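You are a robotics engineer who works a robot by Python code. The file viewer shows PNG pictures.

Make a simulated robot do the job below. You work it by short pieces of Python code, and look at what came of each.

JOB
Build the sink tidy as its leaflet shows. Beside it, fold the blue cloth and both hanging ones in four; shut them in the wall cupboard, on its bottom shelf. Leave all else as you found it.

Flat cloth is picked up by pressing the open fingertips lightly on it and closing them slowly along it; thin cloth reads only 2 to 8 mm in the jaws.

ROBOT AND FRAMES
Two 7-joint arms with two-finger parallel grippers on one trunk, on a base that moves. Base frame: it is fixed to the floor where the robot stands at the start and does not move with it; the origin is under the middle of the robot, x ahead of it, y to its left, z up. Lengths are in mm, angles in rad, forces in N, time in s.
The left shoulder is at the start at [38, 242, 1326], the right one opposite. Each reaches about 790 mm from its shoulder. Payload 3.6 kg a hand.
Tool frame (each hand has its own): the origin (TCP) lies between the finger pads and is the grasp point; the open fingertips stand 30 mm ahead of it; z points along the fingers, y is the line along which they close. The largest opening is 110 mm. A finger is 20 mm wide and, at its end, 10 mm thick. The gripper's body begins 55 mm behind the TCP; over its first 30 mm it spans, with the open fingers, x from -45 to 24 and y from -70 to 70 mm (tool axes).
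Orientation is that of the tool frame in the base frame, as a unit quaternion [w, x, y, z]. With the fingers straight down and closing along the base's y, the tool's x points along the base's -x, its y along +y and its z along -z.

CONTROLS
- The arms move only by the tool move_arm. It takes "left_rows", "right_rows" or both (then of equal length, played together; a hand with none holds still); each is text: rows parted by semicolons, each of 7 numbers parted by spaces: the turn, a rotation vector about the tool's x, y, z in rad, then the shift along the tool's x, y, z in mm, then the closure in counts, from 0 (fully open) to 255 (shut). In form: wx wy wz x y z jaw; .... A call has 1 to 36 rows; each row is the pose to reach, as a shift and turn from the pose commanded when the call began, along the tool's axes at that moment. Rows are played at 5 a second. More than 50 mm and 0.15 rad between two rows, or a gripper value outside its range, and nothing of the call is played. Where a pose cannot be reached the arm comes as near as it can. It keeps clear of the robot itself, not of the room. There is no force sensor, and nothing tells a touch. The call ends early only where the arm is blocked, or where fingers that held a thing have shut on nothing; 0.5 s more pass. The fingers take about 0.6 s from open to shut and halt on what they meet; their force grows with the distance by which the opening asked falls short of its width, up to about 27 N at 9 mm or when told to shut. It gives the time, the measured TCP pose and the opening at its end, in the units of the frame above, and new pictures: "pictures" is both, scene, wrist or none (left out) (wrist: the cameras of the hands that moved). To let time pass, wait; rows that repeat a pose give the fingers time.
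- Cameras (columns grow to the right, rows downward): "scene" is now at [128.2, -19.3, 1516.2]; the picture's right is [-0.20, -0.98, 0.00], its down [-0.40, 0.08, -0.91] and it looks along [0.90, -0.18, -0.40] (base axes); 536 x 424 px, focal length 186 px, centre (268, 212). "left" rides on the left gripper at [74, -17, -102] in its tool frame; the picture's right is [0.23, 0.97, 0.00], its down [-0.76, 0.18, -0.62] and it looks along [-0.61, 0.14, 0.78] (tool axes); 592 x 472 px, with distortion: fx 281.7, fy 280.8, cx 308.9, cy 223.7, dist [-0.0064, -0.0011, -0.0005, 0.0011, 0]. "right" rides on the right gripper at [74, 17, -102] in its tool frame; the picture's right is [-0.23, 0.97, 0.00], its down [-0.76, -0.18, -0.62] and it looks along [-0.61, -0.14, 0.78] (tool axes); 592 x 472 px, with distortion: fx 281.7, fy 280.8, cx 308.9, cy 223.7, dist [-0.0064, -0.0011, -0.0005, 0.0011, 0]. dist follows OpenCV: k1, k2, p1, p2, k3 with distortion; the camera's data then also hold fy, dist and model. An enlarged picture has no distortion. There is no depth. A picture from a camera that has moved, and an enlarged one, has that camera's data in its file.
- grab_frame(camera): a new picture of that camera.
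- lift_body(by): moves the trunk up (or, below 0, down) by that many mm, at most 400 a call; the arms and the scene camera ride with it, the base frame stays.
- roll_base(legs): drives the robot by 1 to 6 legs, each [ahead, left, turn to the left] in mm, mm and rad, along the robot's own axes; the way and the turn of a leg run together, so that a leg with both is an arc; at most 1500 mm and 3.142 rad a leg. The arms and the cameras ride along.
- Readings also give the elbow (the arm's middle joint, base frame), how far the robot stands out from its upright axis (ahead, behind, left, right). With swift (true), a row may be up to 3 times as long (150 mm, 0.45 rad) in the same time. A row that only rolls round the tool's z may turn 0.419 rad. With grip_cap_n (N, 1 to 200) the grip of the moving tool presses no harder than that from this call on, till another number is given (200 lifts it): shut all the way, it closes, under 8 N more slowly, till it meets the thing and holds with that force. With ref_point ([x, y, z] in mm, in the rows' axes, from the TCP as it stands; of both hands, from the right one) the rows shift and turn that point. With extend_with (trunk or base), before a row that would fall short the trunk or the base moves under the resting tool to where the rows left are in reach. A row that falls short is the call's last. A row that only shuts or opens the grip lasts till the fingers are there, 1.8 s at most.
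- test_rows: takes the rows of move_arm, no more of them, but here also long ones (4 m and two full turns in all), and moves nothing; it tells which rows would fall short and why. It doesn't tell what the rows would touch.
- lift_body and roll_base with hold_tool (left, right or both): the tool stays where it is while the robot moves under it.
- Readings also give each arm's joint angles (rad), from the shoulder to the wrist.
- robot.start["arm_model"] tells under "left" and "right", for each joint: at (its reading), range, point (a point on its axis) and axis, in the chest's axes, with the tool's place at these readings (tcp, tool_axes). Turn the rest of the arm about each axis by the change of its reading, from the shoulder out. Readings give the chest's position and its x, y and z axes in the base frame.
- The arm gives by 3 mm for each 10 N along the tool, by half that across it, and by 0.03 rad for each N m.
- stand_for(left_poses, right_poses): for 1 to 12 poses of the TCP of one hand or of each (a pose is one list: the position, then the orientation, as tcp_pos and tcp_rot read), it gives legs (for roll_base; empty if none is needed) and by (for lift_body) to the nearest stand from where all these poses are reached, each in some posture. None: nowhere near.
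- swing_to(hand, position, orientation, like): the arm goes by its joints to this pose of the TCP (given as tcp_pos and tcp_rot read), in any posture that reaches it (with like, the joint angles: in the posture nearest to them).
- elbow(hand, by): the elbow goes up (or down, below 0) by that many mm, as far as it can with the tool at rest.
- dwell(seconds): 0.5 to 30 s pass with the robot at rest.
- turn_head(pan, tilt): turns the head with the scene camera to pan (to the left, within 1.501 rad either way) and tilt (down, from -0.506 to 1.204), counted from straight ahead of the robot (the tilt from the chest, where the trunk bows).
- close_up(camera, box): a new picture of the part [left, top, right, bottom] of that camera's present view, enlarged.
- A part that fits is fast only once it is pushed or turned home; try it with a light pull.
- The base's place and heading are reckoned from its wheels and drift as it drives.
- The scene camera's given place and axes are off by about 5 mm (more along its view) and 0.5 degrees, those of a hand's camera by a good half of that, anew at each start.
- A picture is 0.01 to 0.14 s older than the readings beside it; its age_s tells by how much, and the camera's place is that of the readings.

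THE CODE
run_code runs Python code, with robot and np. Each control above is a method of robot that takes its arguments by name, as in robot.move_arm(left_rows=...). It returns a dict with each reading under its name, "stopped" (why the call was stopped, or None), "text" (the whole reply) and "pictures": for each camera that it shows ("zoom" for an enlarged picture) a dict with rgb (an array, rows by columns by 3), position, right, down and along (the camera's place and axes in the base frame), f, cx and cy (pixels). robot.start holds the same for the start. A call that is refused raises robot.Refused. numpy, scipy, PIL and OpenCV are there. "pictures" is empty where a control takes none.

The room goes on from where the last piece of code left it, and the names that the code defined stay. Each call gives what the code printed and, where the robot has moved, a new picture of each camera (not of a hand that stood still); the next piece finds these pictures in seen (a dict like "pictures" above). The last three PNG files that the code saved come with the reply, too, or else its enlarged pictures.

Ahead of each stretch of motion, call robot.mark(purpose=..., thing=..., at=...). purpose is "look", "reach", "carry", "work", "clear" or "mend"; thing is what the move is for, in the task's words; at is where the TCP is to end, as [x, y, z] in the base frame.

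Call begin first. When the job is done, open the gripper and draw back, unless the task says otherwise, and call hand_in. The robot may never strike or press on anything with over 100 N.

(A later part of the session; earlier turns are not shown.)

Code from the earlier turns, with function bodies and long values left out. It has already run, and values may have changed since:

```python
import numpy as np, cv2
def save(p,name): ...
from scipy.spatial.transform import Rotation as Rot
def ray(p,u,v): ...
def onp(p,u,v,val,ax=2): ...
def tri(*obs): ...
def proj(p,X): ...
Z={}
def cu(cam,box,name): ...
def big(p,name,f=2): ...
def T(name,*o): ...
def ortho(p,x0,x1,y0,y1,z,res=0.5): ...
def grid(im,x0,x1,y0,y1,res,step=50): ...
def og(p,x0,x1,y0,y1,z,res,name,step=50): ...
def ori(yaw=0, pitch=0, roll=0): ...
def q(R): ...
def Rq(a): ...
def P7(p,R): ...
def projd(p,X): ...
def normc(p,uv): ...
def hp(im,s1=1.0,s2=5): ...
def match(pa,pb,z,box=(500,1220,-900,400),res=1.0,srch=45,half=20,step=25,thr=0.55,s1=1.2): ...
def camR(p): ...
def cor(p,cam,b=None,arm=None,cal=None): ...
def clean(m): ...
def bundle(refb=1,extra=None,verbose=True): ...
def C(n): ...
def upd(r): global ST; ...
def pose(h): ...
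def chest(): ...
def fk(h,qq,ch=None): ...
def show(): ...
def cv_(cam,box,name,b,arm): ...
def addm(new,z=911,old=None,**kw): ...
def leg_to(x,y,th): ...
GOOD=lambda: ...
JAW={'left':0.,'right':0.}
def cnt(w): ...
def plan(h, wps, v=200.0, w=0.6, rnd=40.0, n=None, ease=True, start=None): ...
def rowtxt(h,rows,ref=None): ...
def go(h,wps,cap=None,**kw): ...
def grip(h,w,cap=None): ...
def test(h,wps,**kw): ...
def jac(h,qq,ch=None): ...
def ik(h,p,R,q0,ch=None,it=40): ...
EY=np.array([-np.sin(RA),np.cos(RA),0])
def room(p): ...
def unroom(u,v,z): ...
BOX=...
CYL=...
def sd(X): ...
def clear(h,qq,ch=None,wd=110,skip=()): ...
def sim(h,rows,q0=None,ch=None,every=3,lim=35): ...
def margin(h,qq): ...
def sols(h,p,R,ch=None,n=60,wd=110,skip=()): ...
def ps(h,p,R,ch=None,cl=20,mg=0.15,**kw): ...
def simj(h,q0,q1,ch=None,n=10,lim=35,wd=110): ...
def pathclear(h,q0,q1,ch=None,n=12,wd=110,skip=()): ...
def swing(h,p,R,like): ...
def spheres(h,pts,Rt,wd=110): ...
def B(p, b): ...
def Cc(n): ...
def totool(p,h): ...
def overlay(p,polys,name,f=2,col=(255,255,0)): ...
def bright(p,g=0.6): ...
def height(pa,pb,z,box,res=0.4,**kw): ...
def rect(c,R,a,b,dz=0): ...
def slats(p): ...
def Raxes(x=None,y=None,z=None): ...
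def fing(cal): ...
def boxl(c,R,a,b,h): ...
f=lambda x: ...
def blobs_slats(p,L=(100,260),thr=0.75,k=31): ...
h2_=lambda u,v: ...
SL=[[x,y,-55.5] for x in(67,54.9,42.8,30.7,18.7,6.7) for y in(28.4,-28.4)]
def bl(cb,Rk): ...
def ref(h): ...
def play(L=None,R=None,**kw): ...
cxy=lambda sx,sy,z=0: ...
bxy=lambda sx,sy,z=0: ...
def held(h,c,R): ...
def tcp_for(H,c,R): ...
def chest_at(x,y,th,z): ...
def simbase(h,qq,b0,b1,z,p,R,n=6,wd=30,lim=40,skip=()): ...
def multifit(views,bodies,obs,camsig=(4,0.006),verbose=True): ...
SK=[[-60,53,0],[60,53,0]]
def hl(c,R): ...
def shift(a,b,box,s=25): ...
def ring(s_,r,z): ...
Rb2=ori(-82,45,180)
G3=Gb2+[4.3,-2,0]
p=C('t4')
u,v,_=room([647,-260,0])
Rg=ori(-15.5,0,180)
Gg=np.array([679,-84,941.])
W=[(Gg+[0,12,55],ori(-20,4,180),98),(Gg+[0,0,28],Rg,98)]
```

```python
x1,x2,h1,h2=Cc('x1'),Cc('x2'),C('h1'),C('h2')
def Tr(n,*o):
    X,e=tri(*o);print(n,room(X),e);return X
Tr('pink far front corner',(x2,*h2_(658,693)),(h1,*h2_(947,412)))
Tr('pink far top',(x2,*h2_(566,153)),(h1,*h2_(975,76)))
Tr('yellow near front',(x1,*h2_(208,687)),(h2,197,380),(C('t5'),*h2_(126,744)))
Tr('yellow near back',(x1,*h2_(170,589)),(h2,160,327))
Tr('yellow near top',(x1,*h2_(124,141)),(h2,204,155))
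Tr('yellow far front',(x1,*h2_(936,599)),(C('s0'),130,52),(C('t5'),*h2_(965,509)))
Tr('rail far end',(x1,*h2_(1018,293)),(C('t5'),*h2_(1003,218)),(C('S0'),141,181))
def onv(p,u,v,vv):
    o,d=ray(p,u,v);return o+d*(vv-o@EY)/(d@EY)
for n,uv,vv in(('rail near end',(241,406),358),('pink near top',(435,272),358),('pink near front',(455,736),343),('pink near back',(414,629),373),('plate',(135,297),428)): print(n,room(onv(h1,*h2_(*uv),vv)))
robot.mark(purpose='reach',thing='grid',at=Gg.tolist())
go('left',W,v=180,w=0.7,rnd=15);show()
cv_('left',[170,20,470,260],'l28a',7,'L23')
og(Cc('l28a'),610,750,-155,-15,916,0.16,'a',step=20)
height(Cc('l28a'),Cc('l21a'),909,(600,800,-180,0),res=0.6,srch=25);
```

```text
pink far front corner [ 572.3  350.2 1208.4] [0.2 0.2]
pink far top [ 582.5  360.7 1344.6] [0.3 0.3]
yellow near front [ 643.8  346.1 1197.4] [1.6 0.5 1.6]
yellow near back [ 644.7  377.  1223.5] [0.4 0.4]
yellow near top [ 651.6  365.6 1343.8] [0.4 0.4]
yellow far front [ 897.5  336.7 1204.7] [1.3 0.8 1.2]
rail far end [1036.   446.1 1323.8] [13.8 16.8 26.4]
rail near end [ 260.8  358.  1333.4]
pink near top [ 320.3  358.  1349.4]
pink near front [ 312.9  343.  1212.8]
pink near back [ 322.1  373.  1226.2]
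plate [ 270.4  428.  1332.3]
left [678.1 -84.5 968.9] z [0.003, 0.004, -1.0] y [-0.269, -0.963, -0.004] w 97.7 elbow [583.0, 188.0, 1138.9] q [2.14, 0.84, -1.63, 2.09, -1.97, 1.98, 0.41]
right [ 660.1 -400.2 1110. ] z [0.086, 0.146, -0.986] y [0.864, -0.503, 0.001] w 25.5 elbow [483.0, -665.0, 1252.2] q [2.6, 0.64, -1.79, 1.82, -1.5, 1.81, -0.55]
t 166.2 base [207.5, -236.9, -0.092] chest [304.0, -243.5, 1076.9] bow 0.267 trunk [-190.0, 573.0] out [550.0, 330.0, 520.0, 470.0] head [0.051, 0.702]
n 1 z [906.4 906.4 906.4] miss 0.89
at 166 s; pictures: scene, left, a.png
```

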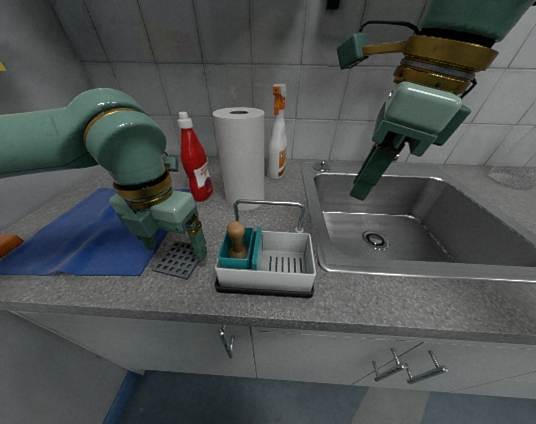

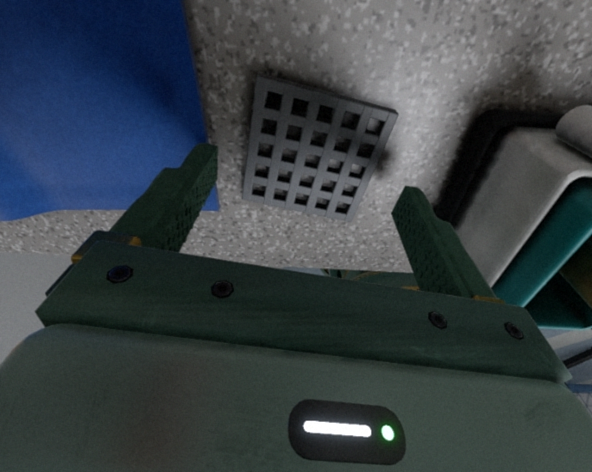

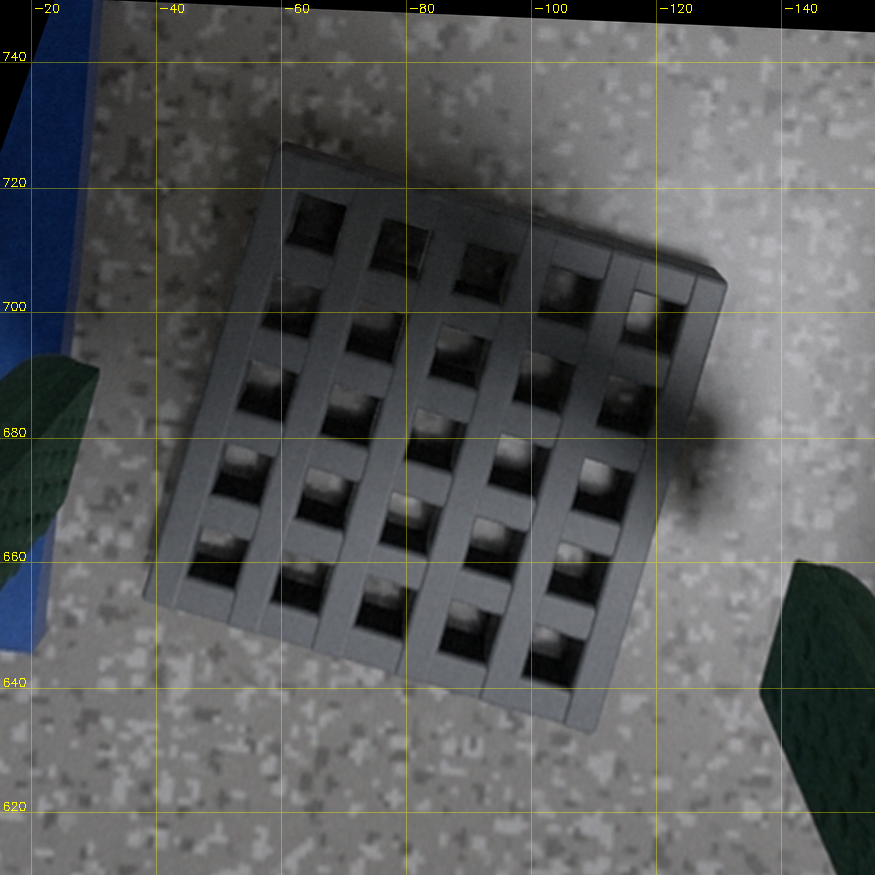

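```python
show()
```

```text
left [678.1 -84.5 968.9] z [0.003, 0.004, -1.0] y [-0.269, -0.963, -0.004] w 97.7 elbow [583.0, 188.0, 1138.9] q [2.14, 0.84, -1.63, 2.09, -1.97, 1.98, 0.41]
right [ 660.1 -400.2 1110. ] z [0.086, 0.146, -0.986] y [0.864, -0.503, 0.001] w 25.5 elbow [483.0, -665.0, 1252.2] q [2.6, 0.64, -1.79, 1.82, -1.5, 1.81, -0.55]
t 166.2 base [207.5, -236.9, -0.092] chest [304.0, -243.5, 1076.9] bow 0.267 trunk [-190.0, 573.0] out [550.0, 330.0, 520.0, 470.0] head [0.051, 0.702]
at 166 s; pictures: none, as the robot has not moved
```

```python
p=robot.grab_frame(camera='scene')['pictures']['scene'];big(p,'a')
p=robot.grab_frame(camera='left')['pictures']['left'];big(p,'b')
print(BOX.keys(),CYL.keys())
```

```text
dict_keys(['counter', 'wall', 'back', 'cupboard', 'rail', 'ledge', 'tidy', 'gsponge']) dict_keys(['roll', 'spray', 'tap', 'bneck', 'bsh', 'bA', 'bB'])
at 166 s; pictures: a.png, b.png
```

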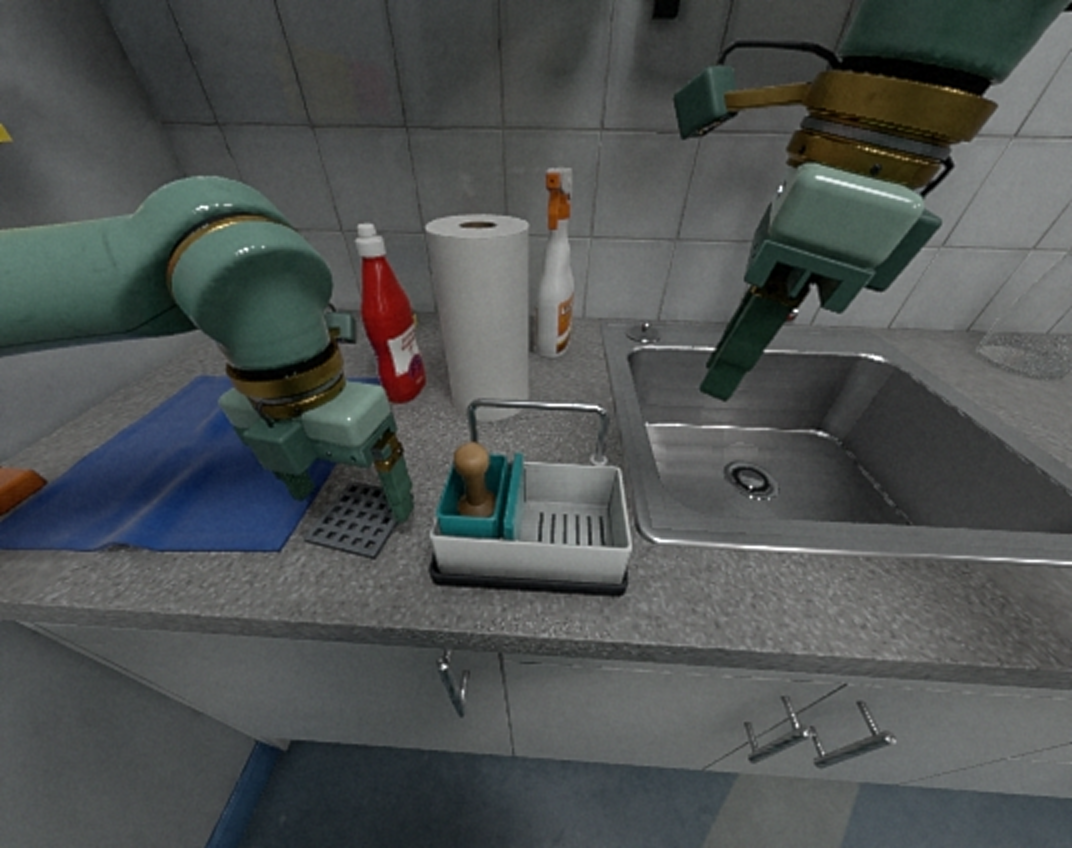

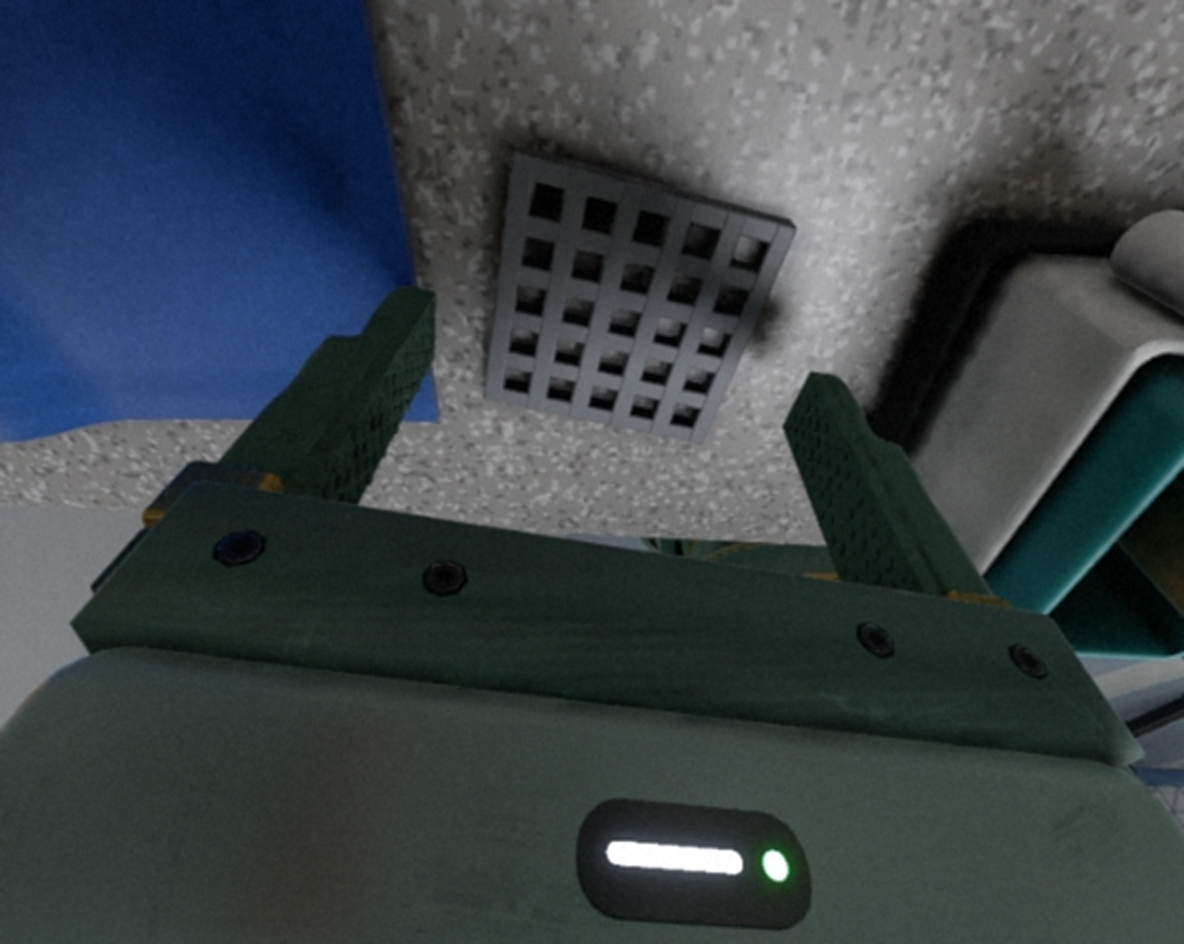

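```python
Rg=ori(-16.6,0,180)
robot.mark(purpose='reach',thing='grey grid',at=[679.3,-84.7,941.5])
go('left',[((679.3,-84.7,941.8),Rg,88)],v=70)
r=grip('left',0,cap=15)
print(r['text'][:300]);show()
```

```text
left width 75.2
clock: 168.6
left_tcp_pos: [679.3, -84.2, 941.9]
left_tcp_rot: [-0.002, 0.989, -0.145, -0.001]
left_gripper_width: 75.2
left_joint angles: [2.08, 0.848, -1.651, 2.103, -2.004, 1.927, 0.428]
left_elbow: [585.1, 188.9, 1125.0]
right_tcp_pos: [660.1, -400.0, 1110.1]
right_tcp_rot: [-0.042, 0.864, 0.497
left [679.3 -84.2 941.9] z [-0.001, 0.004, -1.0] y [-0.287, -0.958, -0.004] w 75.2 elbow [585.1, 188.9, 1125.0] q [2.08, 0.85, -1.65, 2.1, -2.0, 1.93, 0.43]
right [ 660.1 -400.  1110.1] z [0.086, 0.146, -0.986] y [0.864, -0.503, 0.001] w 25.5 elbow [483.0, -665.0, 1252.2] q [2.6, 0.64, -1.79, 1.82, -1.5, 1.81, -0.55]
t 168.6 base [207.6, -236.9, -0.092] chest [304.0, -243.3, 1076.9] bow 0.267 trunk [-190.0, 573.0] out [550.0, 330.0, 520.0, 470.0] head [0.051, 0.702]
at 169 s; pictures: scene, left
```

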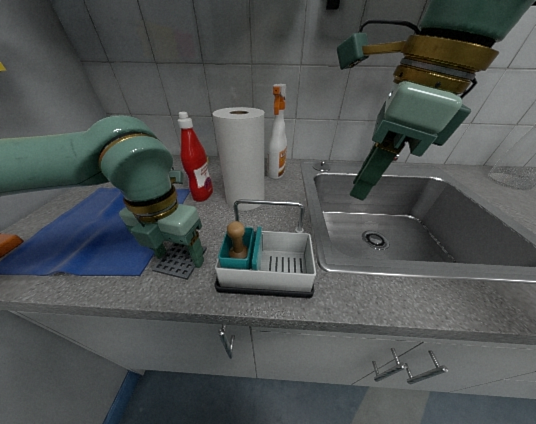

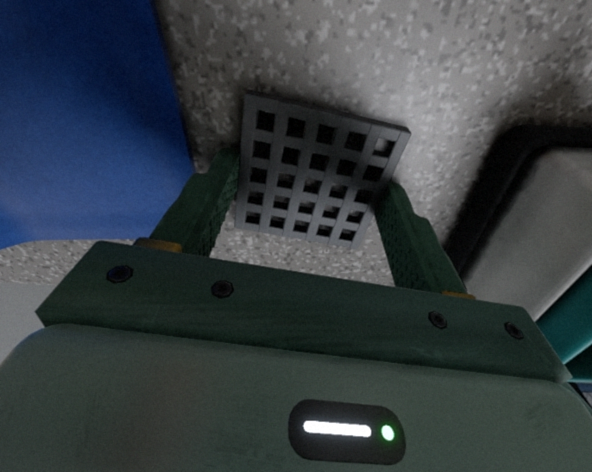

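```python
cbL=np.array([649.7,-262.5,971.9]);RkL=Rot.from_euler('z',-96.2,degrees=True)
tg=cbL+RkL.apply([36,0,0]);print(tg)
Rp=ori(-6.2,0,180)
Lw=[((676,-95,1040),Rg),((665,-150,1078),None),((tg[0]+2,tg[1]+10,1078),Rp),((tg[0],tg[1],1030),Rp,None,90)]
Lr=plan('left',Lw,start=(*ref('left'),JAW['left']),v=180)
Rr=plan('right',[((590,-520,1110),ori(40,10,180))],start=(*ref('right'),JAW['right']),v=160)
print(len(Lr),len(Rr))
sim('left',Lr);sim('right',Rr)
```

```text
[ 645.8 -298.3  971.9]
14 7
0 [679. -86. 950.] el [ 586.  188. 1128.] [2.09, 0.84, -1.64, 2.1, -1.99, 1.94, 0.42]  {'tidy': (16, 'body')}
3 [ 675. -102. 1037.] el [ 584.  169. 1176.] [2.28, 0.76, -1.58, 1.98, -1.88, 2.11, 0.33]  {}
6 [ 661. -185. 1078.] el [ 610.   93. 1207.] [2.32, 0.49, -1.5, 1.83, -1.83, 2.16, 0.49]  {'tidy': (11, 'finger')}
7 [ 656. -219. 1078.] el [ 619.   62. 1209.] [2.3, 0.39, -1.49, 1.77, -1.84, 2.15, 0.58]  {'tidy': (11, 'finger')}
8 [ 652. -253. 1078.] el [ 624.   30. 1211.] [2.3, 0.28, -1.48, 1.69, -1.84, 2.14, 0.67]  {'tidy': (11, 'finger')}
9 [ 649. -278. 1074.] el [ 627.    5. 1209.] [2.28, 0.2, -1.47, 1.64, -1.85, 2.13, 0.74]  {'tidy': (7, 'finger')}
10 [ 647. -291. 1062.] el [ 630.   -7. 1202.] [2.26, 0.17, -1.47, 1.63, -1.86, 2.11, 0.77]  {'tidy': (-5, 'finger')}
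11 [ 646. -295. 1046.] el [ 634.   -9. 1192.] [2.22, 0.16, -1.48, 1.65, -1.88, 2.08, 0.81]  {'tidy': (-21, 'finger')}
12 [ 646. -297. 1034.] el [ 637.  -11. 1184.] [2.2, 0.16, -1.49, 1.67, -1.89, 2.06, 0.83]  {'tidy': (-33, 'finger')}
13 [ 646. -298. 1030.] el [ 638.  -11. 1182.] [2.19, 0.15, -1.49, 1.67, -1.9, 2.05, 0.84]  {'tidy': (-37, 'finger')}
0 [ 657. -406. 1110.] el [ 480. -671. 1251.] [2.6, 0.66, -1.79, 1.84, -1.5, 1.81, -0.54]  {}
3 [ 618. -473. 1110.] el [ 426. -723. 1234.] [2.71, 0.89, -1.84, 2.01, -1.55, 1.89, -0.44]  {}
6 [ 590. -520. 1110.] el [ 385. -752. 1213.] [2.8, 1.06, -1.89, 2.09, -1.61, 2.0, -0.42]  {}
at 169 s; pictures: none, as the robot has not moved
```

```python
robot.mark(purpose='carry',thing='grey grid',at=[645.8,-298.3,1003])
play(L=Lr,R=Rr);show()
p=cv_('left',(0,0,592,472),'g1',7,None)
ps_=cv_('scene',(200,180,340,310),'g1s',7,None)
pl=Cc('g1');t,Rt=pose('left')
overlay(pl,bl(cbL,RkL)+[rect(t+Rt.apply([0,0,26]),Rt,75,75)],'a',f=1)
overlay(Cc('g1s'),bl(cbL+[-3,1,0],RkL)+[rect(t+Rt.apply([0,0,26]),Rt,75,75)],'b',f=1)
print(pl['rgb'].shape)
```

```text
left [ 645.3 -297.6 1030.4] z [-0.004, 0.0, -1.0] y [-0.114, -0.993, 0.0] w 75.2 elbow [637.8, -11.1, 1183.0] q [2.2, 0.16, -1.49, 1.67, -1.89, 2.05, 0.84]
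right [ 590.  -520.3 1109.6] z [0.136, 0.115, -0.984] y [0.642, -0.767, -0.001] w 25.5 elbow [398.1, -756.9, 1195.0] q [2.65, 1.08, -1.7, 2.1, -1.7, 2.1, -0.42]
t 171.8 base [207.6, -236.9, -0.092] chest [304.2, -243.3, 1076.3] bow 0.267 trunk [-190.0, 573.0] out [540.0, 330.0, 310.0, 570.0] head [0.051, 0.702]
(476, 592, 3)
at 172 s; pictures: scene, right, left, a.png, b.png
```

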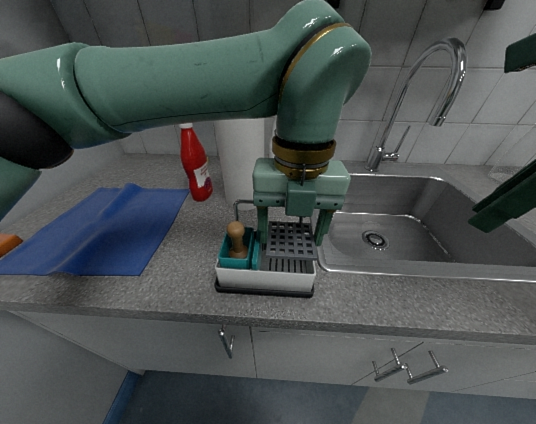

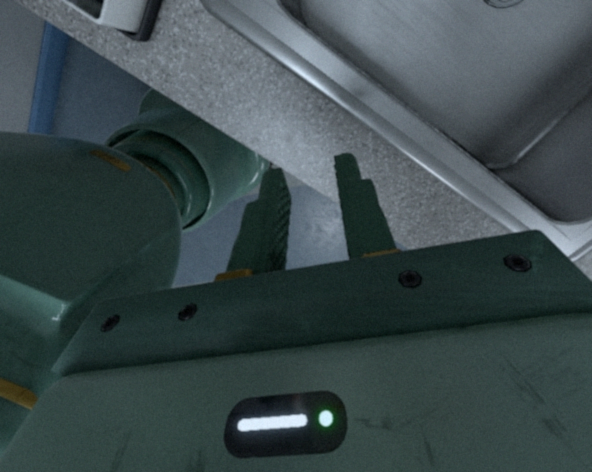

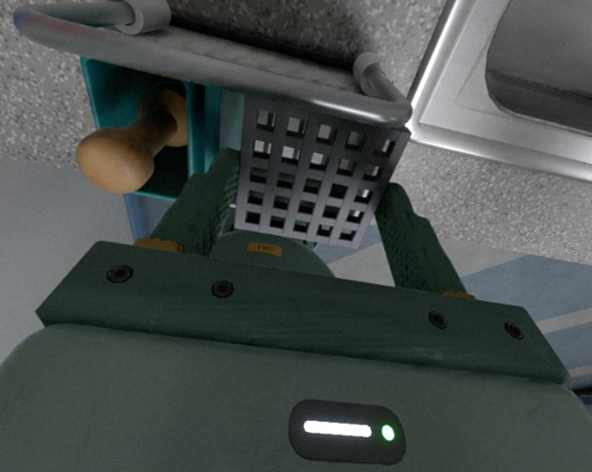

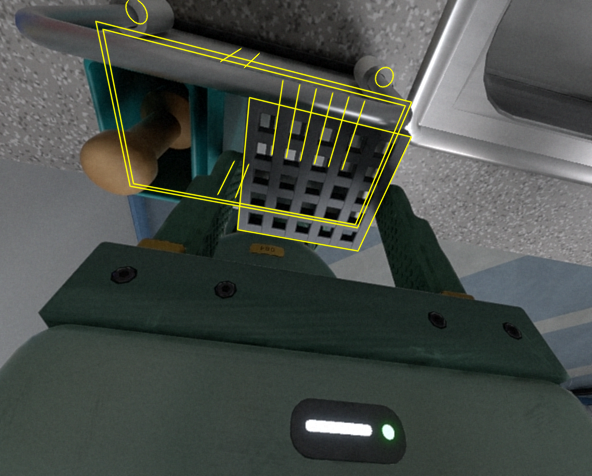

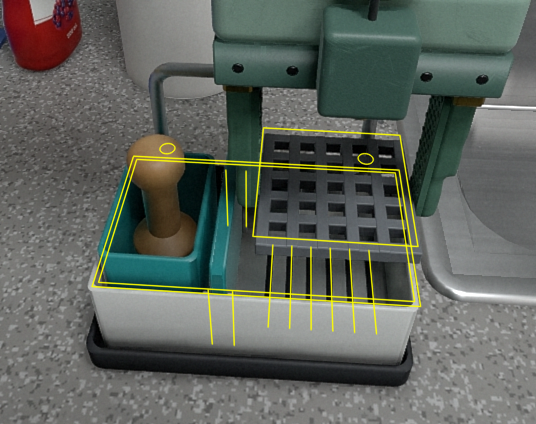

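```python
print(SK,SL[:2])
p=cv_('left',(60,0,300,200),'g2',7,None);overlay(Cc('g2'),bl(cbL,RkL),'a',f=2)
p=cv_('left',(240,20,480,260),'g3',7,None);overlay(Cc('g3'),bl(cbL,RkL)+[rect(t+Rt.apply([0,0,26]),Rt,75,75)],'b',f=2)
p=cv_('scene',(240,200,330,300),'g4',7,None);overlay(Cc('g4'),bl(cbL+[-3,1,0],RkL)+[rect(t+Rt.apply([0,0,26]),Rt,75,75)],'c',f=2)
```

```text
[[-60, 53, 0], [60, 53, 0]] [[67, 28.4, -55.5], [67, -28.4, -55.5]]
at 172 s; pictures: a.png, b.png, c.png
```

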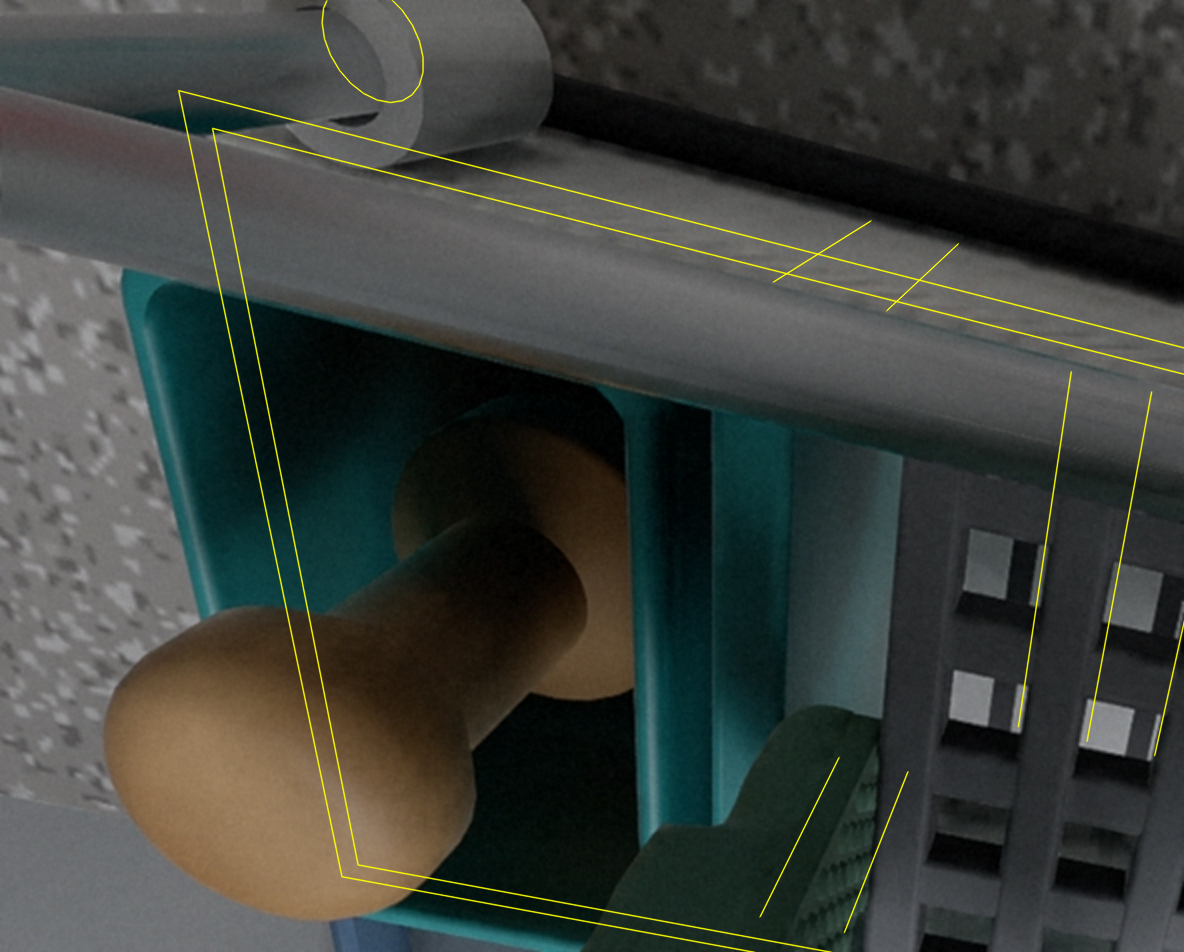

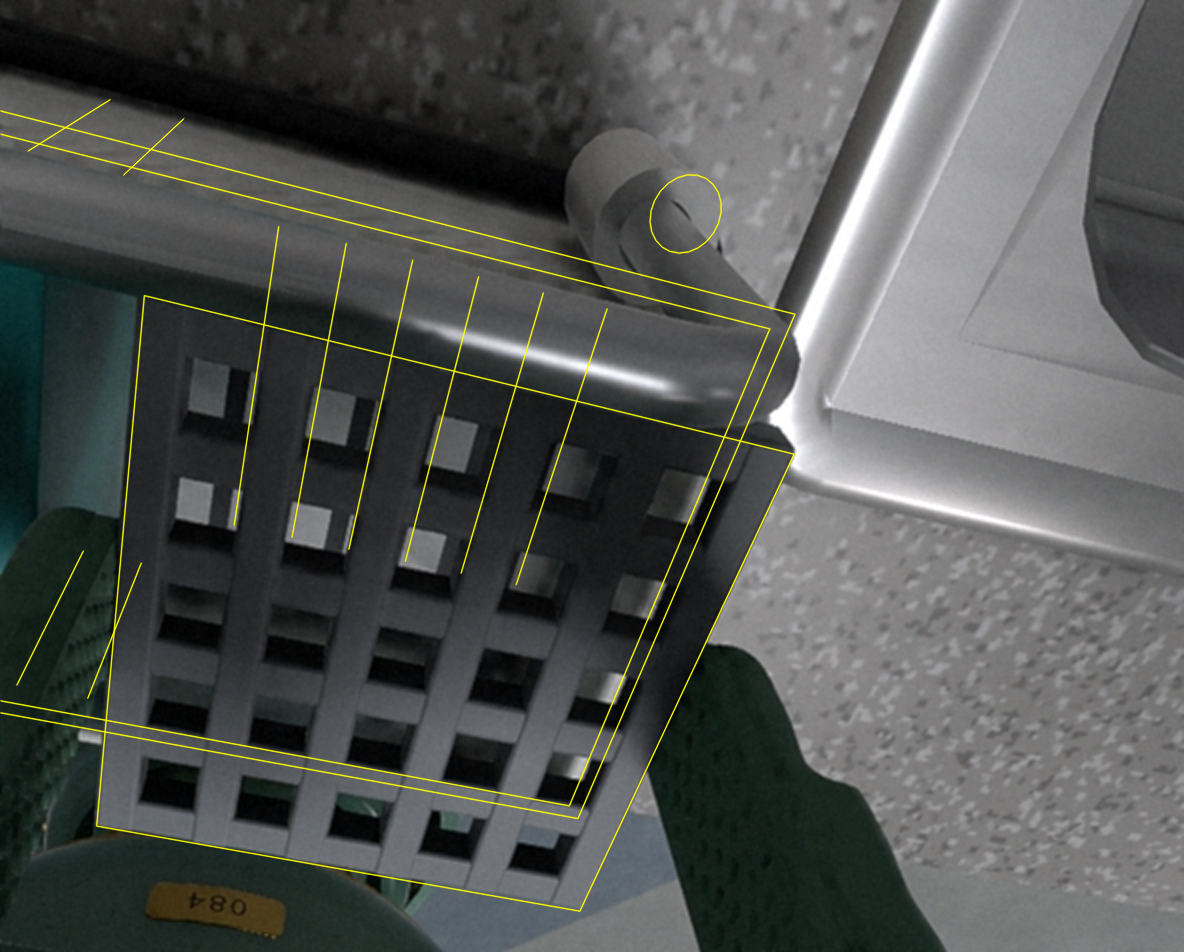

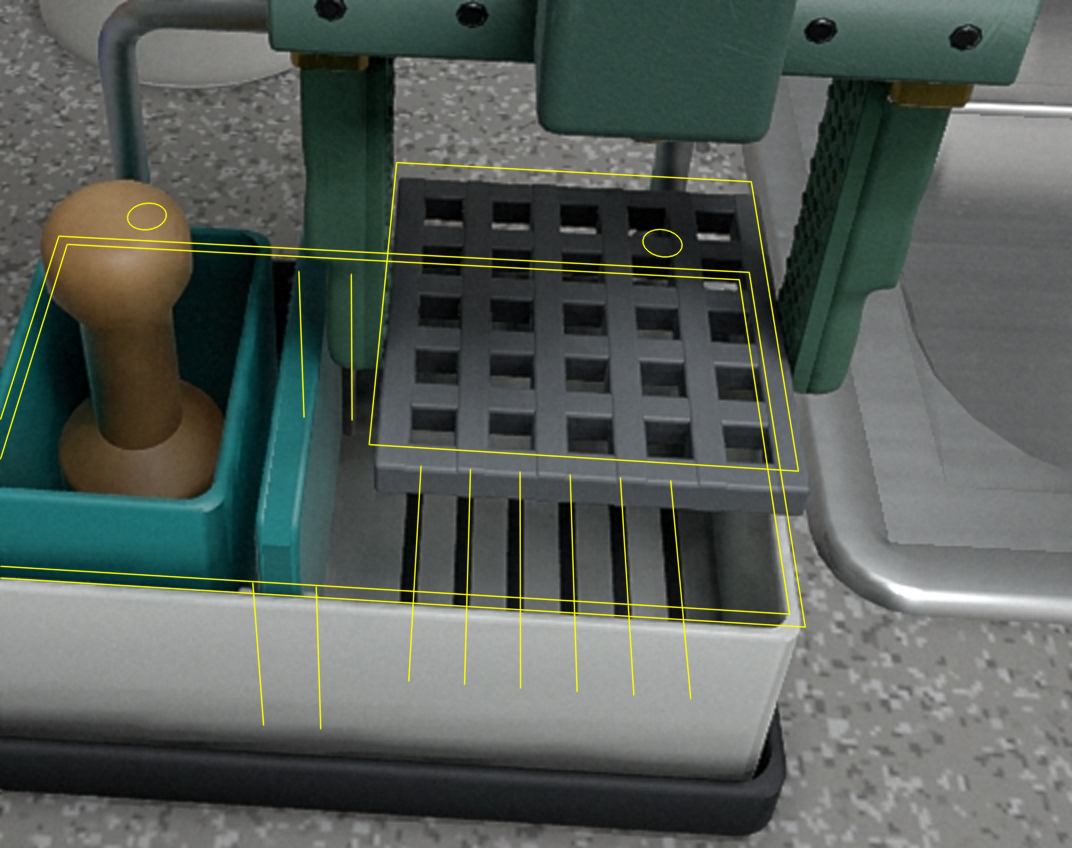

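```python
a=onp(Cc('g2'),*h2_(333,70),971.9);b=onp(Cc('g3'),*h2_(657,237),971.9);print(a,b,np.linalg.norm(a-b))
for s in SK: print(cbL+RkL.apply(s))
pg=Cc('g4')
for z in(1003,1005): 
    G=np.array([onp(pg,*h2_(*uv),z) for uv in[(400,179),(757,198),(808,487),(374,461)]]);print(z,G.round(1).tolist(),G.mean(0),[np.linalg.norm(G[i]-G[i-1]).round(1) for i in range(4)])
print('rim near inner',[onp(pg,*h2_(*uv),971.9).round(1) for uv in[(350,597),(760,624)]],'right inner',onp(pg,*h2_(777,560),971.9).round(1))
print('divider top right edge',[onp(pg,*h2_(*uv),989.4).round(1) for uv in[(293,545),(325,270)]])
```

```text
[ 706.3 -204.2  971.9] [ 692.9 -325.   971.9] 121.53319912126344
[ 708.9 -208.6  971.9]
[ 695.9 -327.9  971.9]
1003 [[682.7, -265.3, 1003.0], [674.3, -339.8, 1003.0], [601.3, -332.0, 1003.0], [609.7, -256.9, 1003.0]] [ 642.  -298.5 1003. ] [np.float64(73.5), np.float64(75.0), np.float64(73.4), np.float64(75.6)]
1005 [[680.5, -265.1, 1005.0], [672.2, -339.0, 1005.0], [599.9, -331.3, 1005.0], [608.2, -256.8, 1005.0]] [ 640.2 -298.1 1005. ] [np.float64(72.8), np.float64(74.3), np.float64(72.8), np.float64(74.9)]
rim near inner [array([ 602.8, -252.4,  971.9]), array([ 594.3, -327.1,  971.9])] right inner [ 607.6 -333.4  971.9]
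divider top right edge [array([ 602.4, -242.3,  989.4]), array([ 669.8, -249. ,  989.4])]
at 172 s; pictures: none, as the robot has not moved
```

```python
cbL=np.array([646.9,-258.8,973.]);RkL=Rot.from_euler('z',-96.3,degrees=True)
tg=cbL+RkL.apply([36.2,0,0]);d=ref('left')[0]-pose('left')[0];print(tg,d)
Rp=ori(-6.0,0,180)
robot.mark(purpose='carry',thing='grey grid',at=[float(tg[0]),float(tg[1]),1004])
go('left',[((tg[0]+0.3,tg[1]-0.3,1020),Rp),((tg[0]+0.3,tg[1]-0.3,1004),Rp)],v=50,rnd=5);show()
t,Rt=pose('left')
p=cv_('scene',(240,200,330,300),'g5',7,None);big(p,'a')
p=cv_('left',(220,40,480,280),'g6',7,None);overlay(Cc('g6'),bl(cbL,RkL),'b',f=2)
```

```text
[ 642.9 -294.8  973. ] [ 0.5 -0.7 -0.4]
left [ 642.5 -294.7 1005.3] z [-0.0, -0.002, -1.0] y [-0.102, -0.995, 0.002] w 75.2 elbow [643.0, -6.0, 1167.3] q [2.14, 0.17, -1.5, 1.73, -1.92, 2.0, 0.9]
right [ 589.9 -520.2 1109.7] z [0.136, 0.115, -0.984] y [0.642, -0.767, -0.001] w 25.5 elbow [398.1, -756.9, 1195.0] q [2.65, 1.08, -1.7, 2.1, -1.7, 2.1, -0.42]
t 173.1 base [207.6, -236.9, -0.092] chest [304.1, -243.3, 1076.4] bow 0.267 trunk [-190.0, 573.0] out [540.0, 330.0, 320.0, 570.0] head [0.051, 0.702]
at 173 s; pictures: scene, left, a.png, b.png
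```

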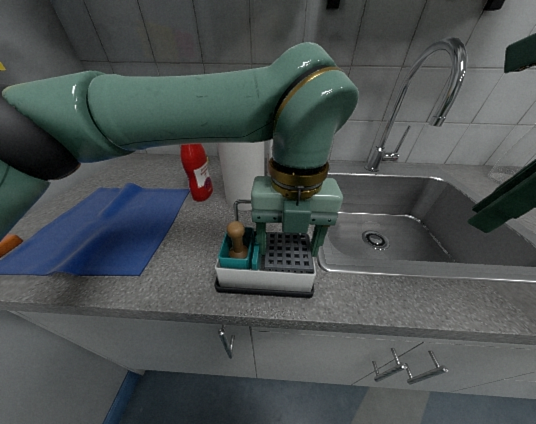

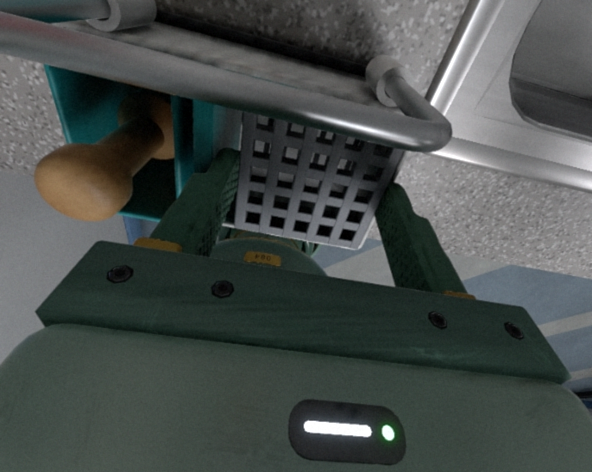

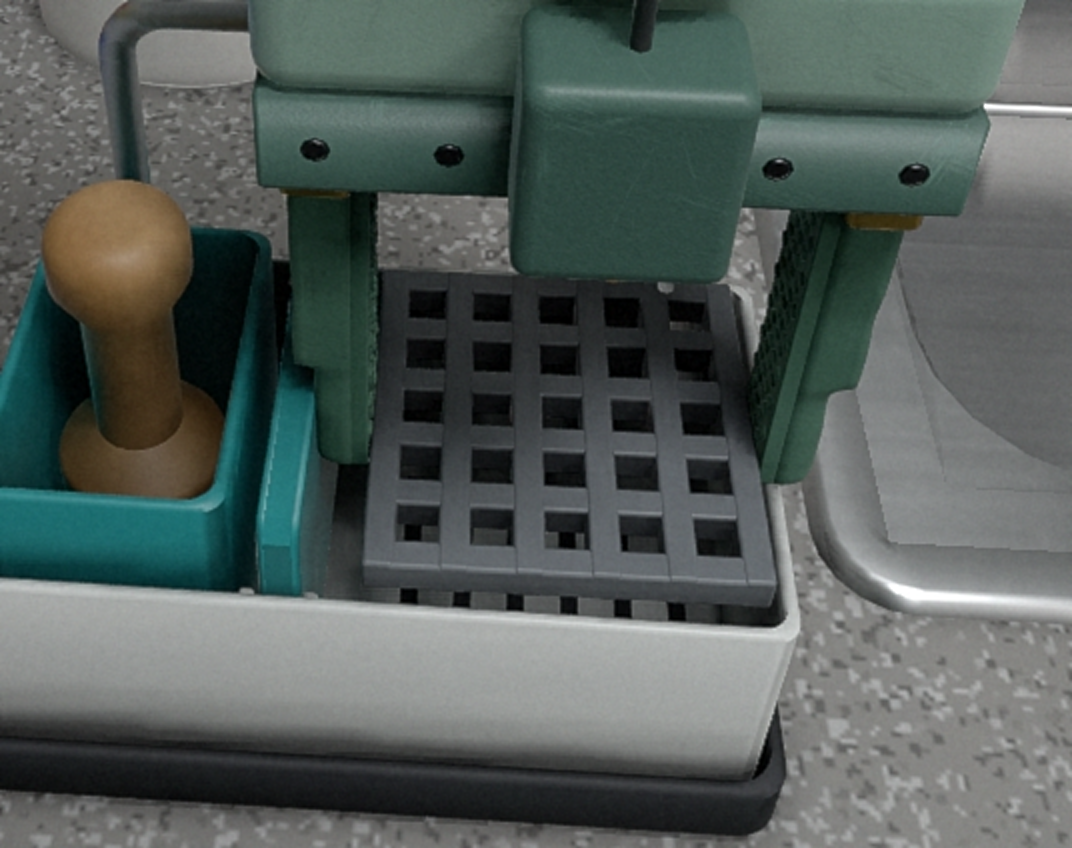

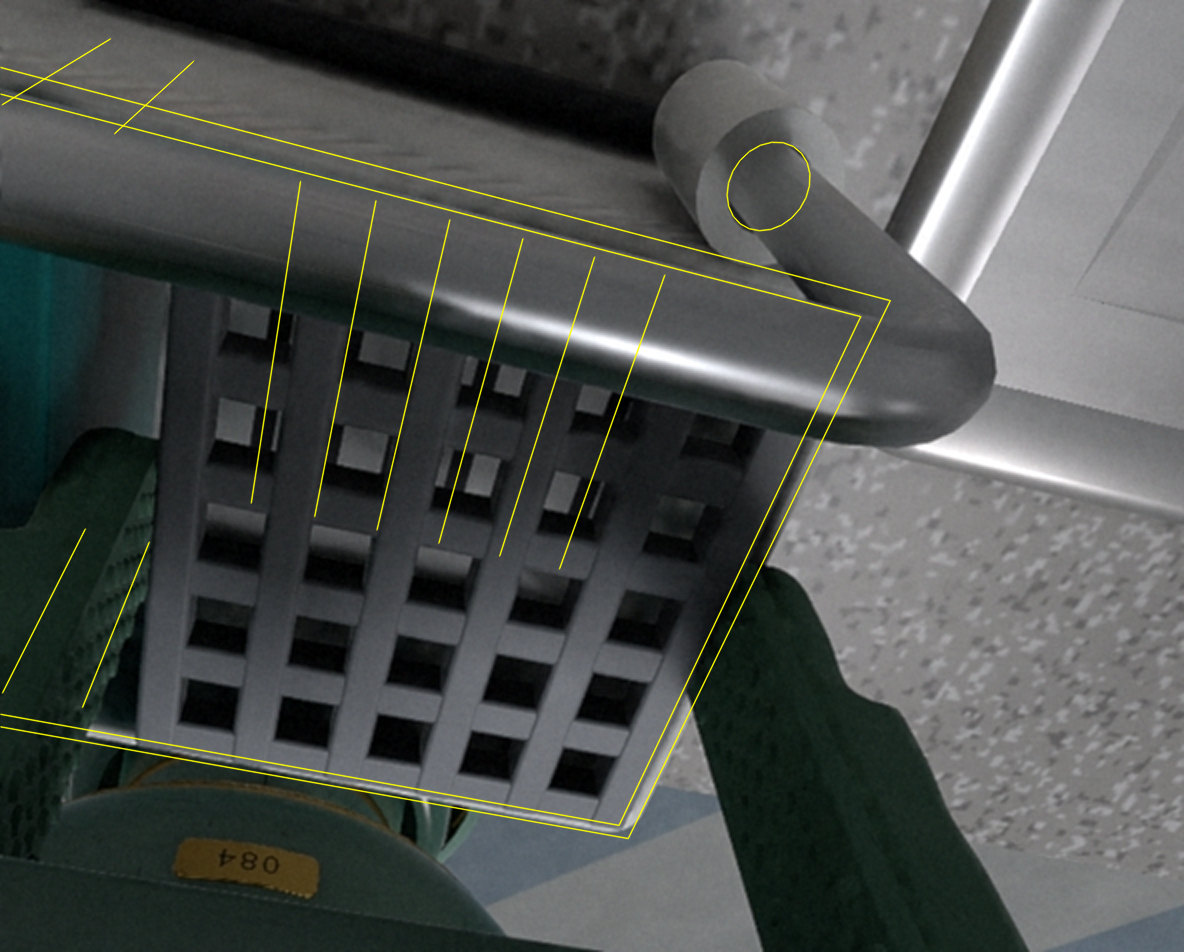

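```python
robot.mark(purpose='clear',thing='grey grid',at=[642.5,-294.7,1005])
r=grip('left',80.5)
p=cv_('scene',(240,200,330,300),'g7',7,None);big(p,'a')
p=cv_('left',(200,40,460,280),'g8',7,None);big(p,'b')
```

```text
left width 80.5
at 174 s; pictures: scene, left, a.png, b.png
```

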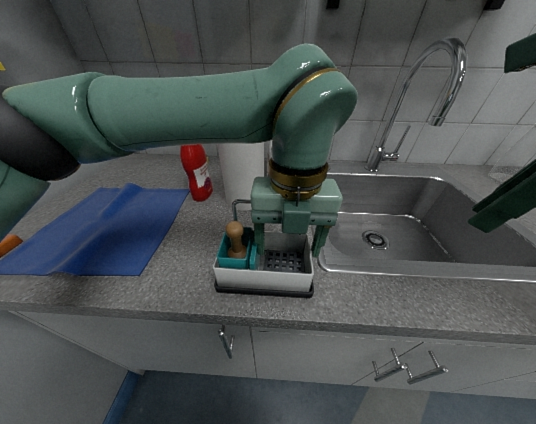

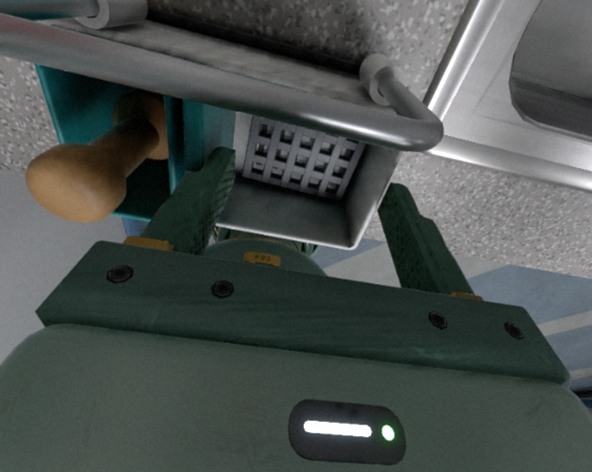

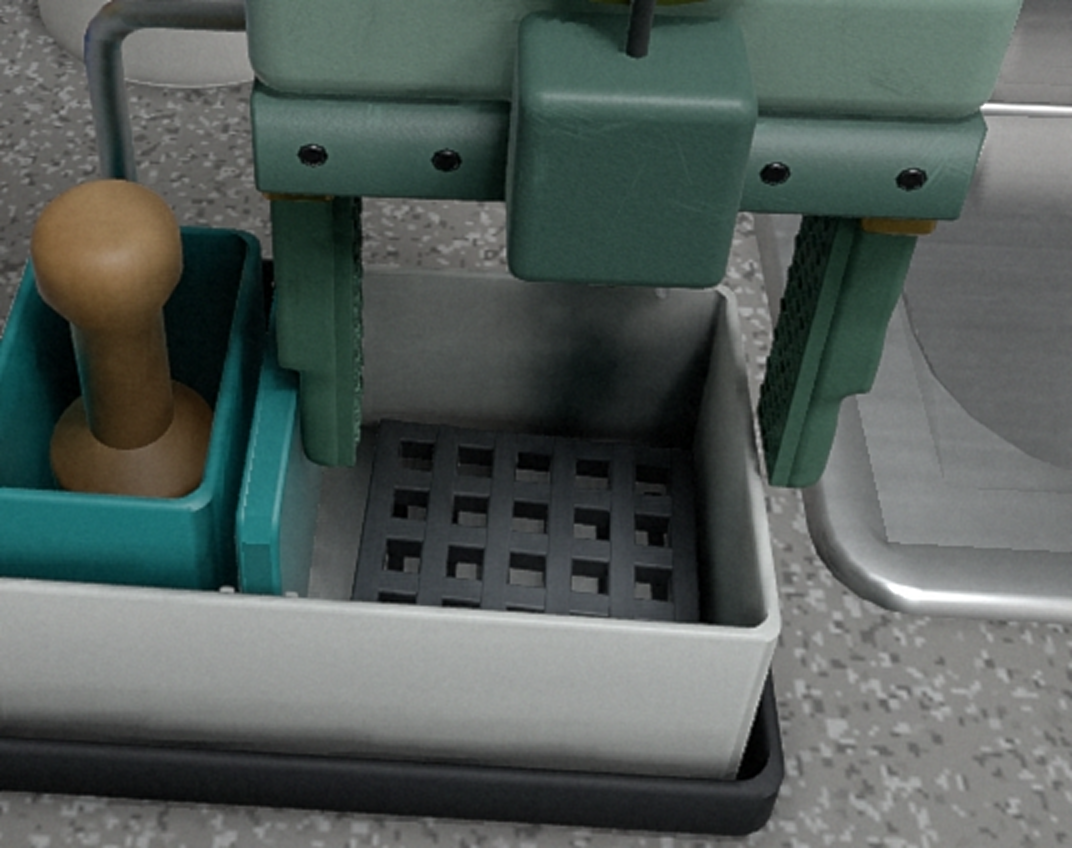

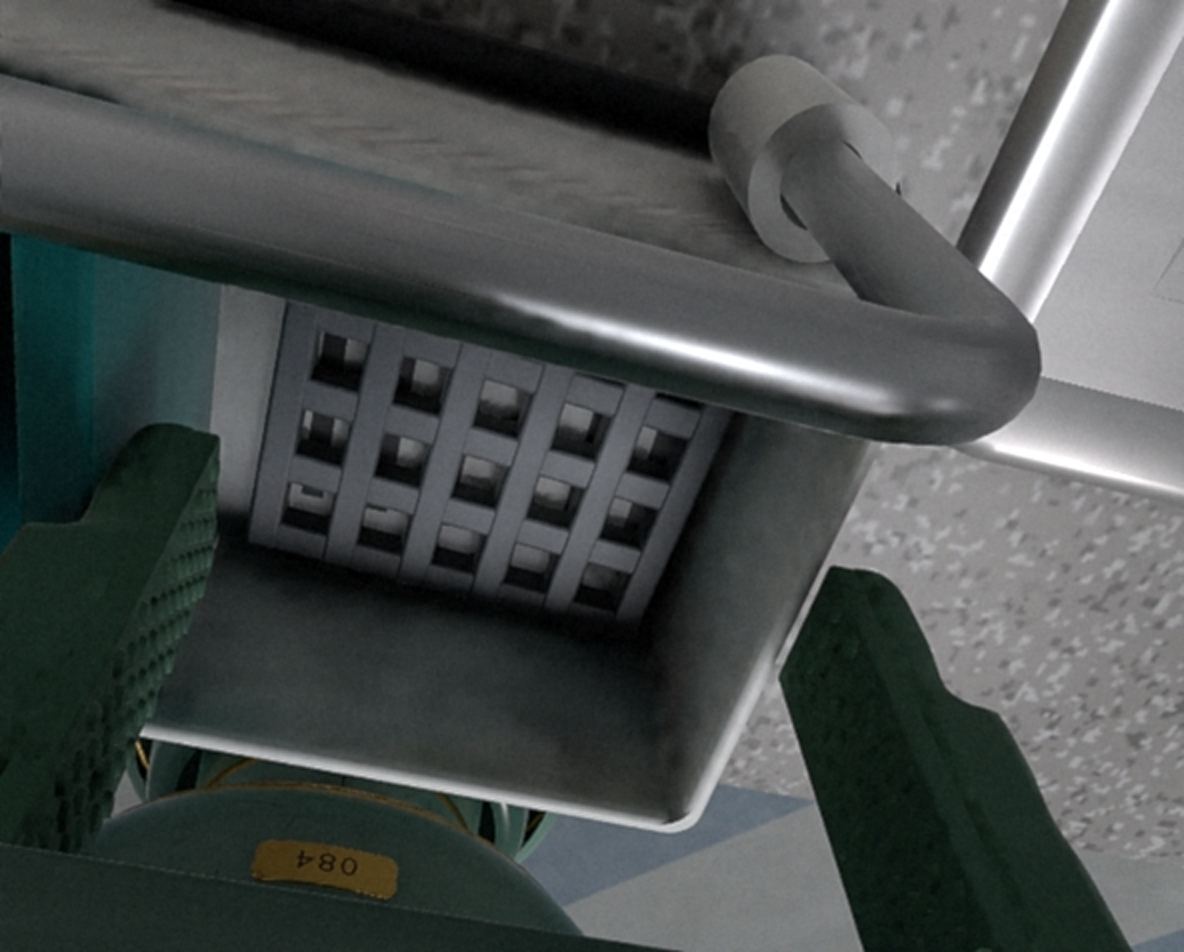

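```python
print(room((705,310,920)),BOX)
for yaw in(-96,):
  for pit in(-10,-15,-20,-25):
    R=ori(yaw,pit,180);tip=np.array([704,304,922.]);p=tip-30*R.apply([0,0,1]);print(yaw,pit,p.round());ps('left',p,R,cl=5)
R=ori(-6,-15,180);print('place');ps('left',(650,-292,1003),R,cl=-50)
```

```text
[674.  372.6 920. ] {'counter': ([575, -2000, 0], [1200, 430, 912]), 'wall': ([-900, 428, 0], [1300, 900, 2500]), 'back': ([1196, -2000, 0], [1500, 900, 2500]), 'cupboard': ([857, -285, 1419], [1200, 225, 2200]), 'rail': ([250, 335, 1192], [950, 430, 1335]), 'ledge': ([1050, -800, 1380], [1200, -330, 1750]), 'tidy': ([np.float64(614.9016767559556), np.float64(-286.29066425218855), 900], [np.float64(729.9016767559556), np.float64(-114.29066425218852), 1037]), 'gsponge': ([np.float64(1039.3060680884432), np.float64(37.32498734424986), 900], [np.float64(1145.3060680884432), np.float64(121.32498734424986), 940])}
-96 -10 [703. 299. 952.]
-96 -15 [703. 296. 951.]
   [-0.56, 1.64, 0.99, 1.71, -2.54, 2.2, -2.21] el [ 417.  300. 1090.] 11 rail:fore mg 0.32
   [-0.07, 1.69, 0.43, 1.71, 2.14, -2.08, 2.43] el [ 414.  299. 1110.] 11 rail:fore mg 0.58
   [0.88, 1.41, -0.29, 1.71, 2.22, -2.54, 2.67] el [ 429.  296. 1040.] 11 rail:fore mg 0.32
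   [1.61, 1.51, -1.13, 1.71, 2.16, -2.3, 2.54] el [ 420.  300. 1073.] 11 rail:fore mg 0.47
   [1.79, 1.51, -1.32, 1.71, -2.64, 2.28, -2.27] el [ 419.  300. 1076.] 11 rail:fore mg 0.22
   [1.81, -0.09, 1.34, 1.71, -0.96, -1.87, 0.53] el [ 657.  -32. 1068.] 11 rail:fore mg 0.32
   [2.07, -0.11, 1.62, 1.71, -1.36, -1.49, 0.4] el [ 648.  -38. 1143.] 11 rail:fore mg 0.29
   [2.08, -0.11, 1.63, 1.71, 0.91, 1.48, 2.68] el [ 648.  -37. 1145.] 11 rail:fore mg 0.29
   [2.55, 0.04, 2.12, 1.71, -2.16, -0.92, 0.52] el [ 593.   10. 1262.] 11 rail:fore mg 0.42
   [2.62, 1.5, -2.2, 1.71, -2.53, 2.19, -2.2] el [ 417.  300. 1091.] 11 rail:fore mg 0.33
   [2.8, 1.49, -2.4, 1.71, 2.15, -2.16, 2.47] el [ 416.  300. 1096.] 11 rail:fore mg 0.17
-96 -20 [703. 294. 950.]
   [-0.7, 1.64, 1.12, 1.77, -2.65, 2.23, -2.18] el [ 418.  300. 1088.] 25 rail:fore mg 0.22
   [-0.64, 1.64, 1.05, 1.77, 2.09, -2.22, 2.55] el [ 418.  300. 1089.] 25 rail:fore mg 0.45
   [-0.11, 1.69, 0.46, 1.77, -2.51, 2.11, -2.09] el [ 416.  298. 1109.] 21 rail:upper mg 0.36
   [0.01, 1.74, 0.29, 1.77, 2.07, -2.03, 2.46] el [ 415.  296. 1123.] 7 rail:upper mg 0.54
   [1.14, 1.47, -0.63, 1.77, 2.12, -2.41, 2.64] el [ 424.  298. 1059.] 25 rail:fore mg 0.36
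   [1.81, 1.51, -1.36, 1.77, 2.1, -2.3, 2.58] el [ 420.  300. 1076.] 25 rail:fore mg 0.42
   [1.98, -0.17, 1.54, 1.77, -1.27, -1.48, 0.38] el [ 651.  -56. 1116.] 25 rail:fore mg 0.23
   [2.55, -0.01, 2.15, 1.77, -2.21, -0.79, 0.52] el [ 592.   -5. 1264.] 25 rail:fore mg 0.40
   [2.75, 1.49, -2.36, 1.77, -2.6, 2.19, -2.15] el [ 417.  299. 1095.] 25 rail:fore mg 0.21
-96 -25 [703. 291. 949.]
   [-0.13, 1.71, 0.45, 1.82, -2.58, 2.12, -2.03] el [ 418.  297. 1113.] 17 rail:upper mg 0.28
   [-0.11, 1.71, 0.42, 1.82, 2.01, -2.11, 2.56] el [ 418.  297. 1114.] 16 rail:upper mg 0.45
   [0.9, 1.41, -0.37, 1.82, 2.11, -2.58, 2.77] el [ 430.  295. 1040.] 33 wall:upper mg 0.23
   [1.26, 1.48, -0.8, 1.82, 2.06, -2.42, 2.69] el [ 424.  298. 1062.] 30 wall:upper mg 0.31
   [1.53, -0.11, 1.09, 1.82, -0.69, -1.99, 0.64] el [645. -42. 990.] 16 counter:upper mg 0.29
   [1.82, -0.21, 1.4, 1.82, 1.11, 1.55, 2.63] el [ 651.  -70. 1072.] 42 rail:fore mg 0.19
   [1.84, -0.22, 1.42, 1.82, -1.14, -1.53, 0.39] el [ 651.  -71. 1077.] 42 rail:fore mg 0.19
   [1.87, 1.51, -1.44, 1.82, 2.04, -2.33, 2.65] el [ 422.  299. 1077.] 30 wall:upper mg 0.36
   [2.16, -0.21, 1.75, 1.82, 0.99, 1.12, 2.84] el [ 637.  -69. 1165.] 42 rail:fore mg 0.16
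   [2.44, -0.11, 2.05, 1.82, -2.01, -0.78, 0.4] el [ 608.  -38. 1239.] 42 rail:fore mg 0.29
place
at 174 s; pictures: none, as the robot has not moved
```

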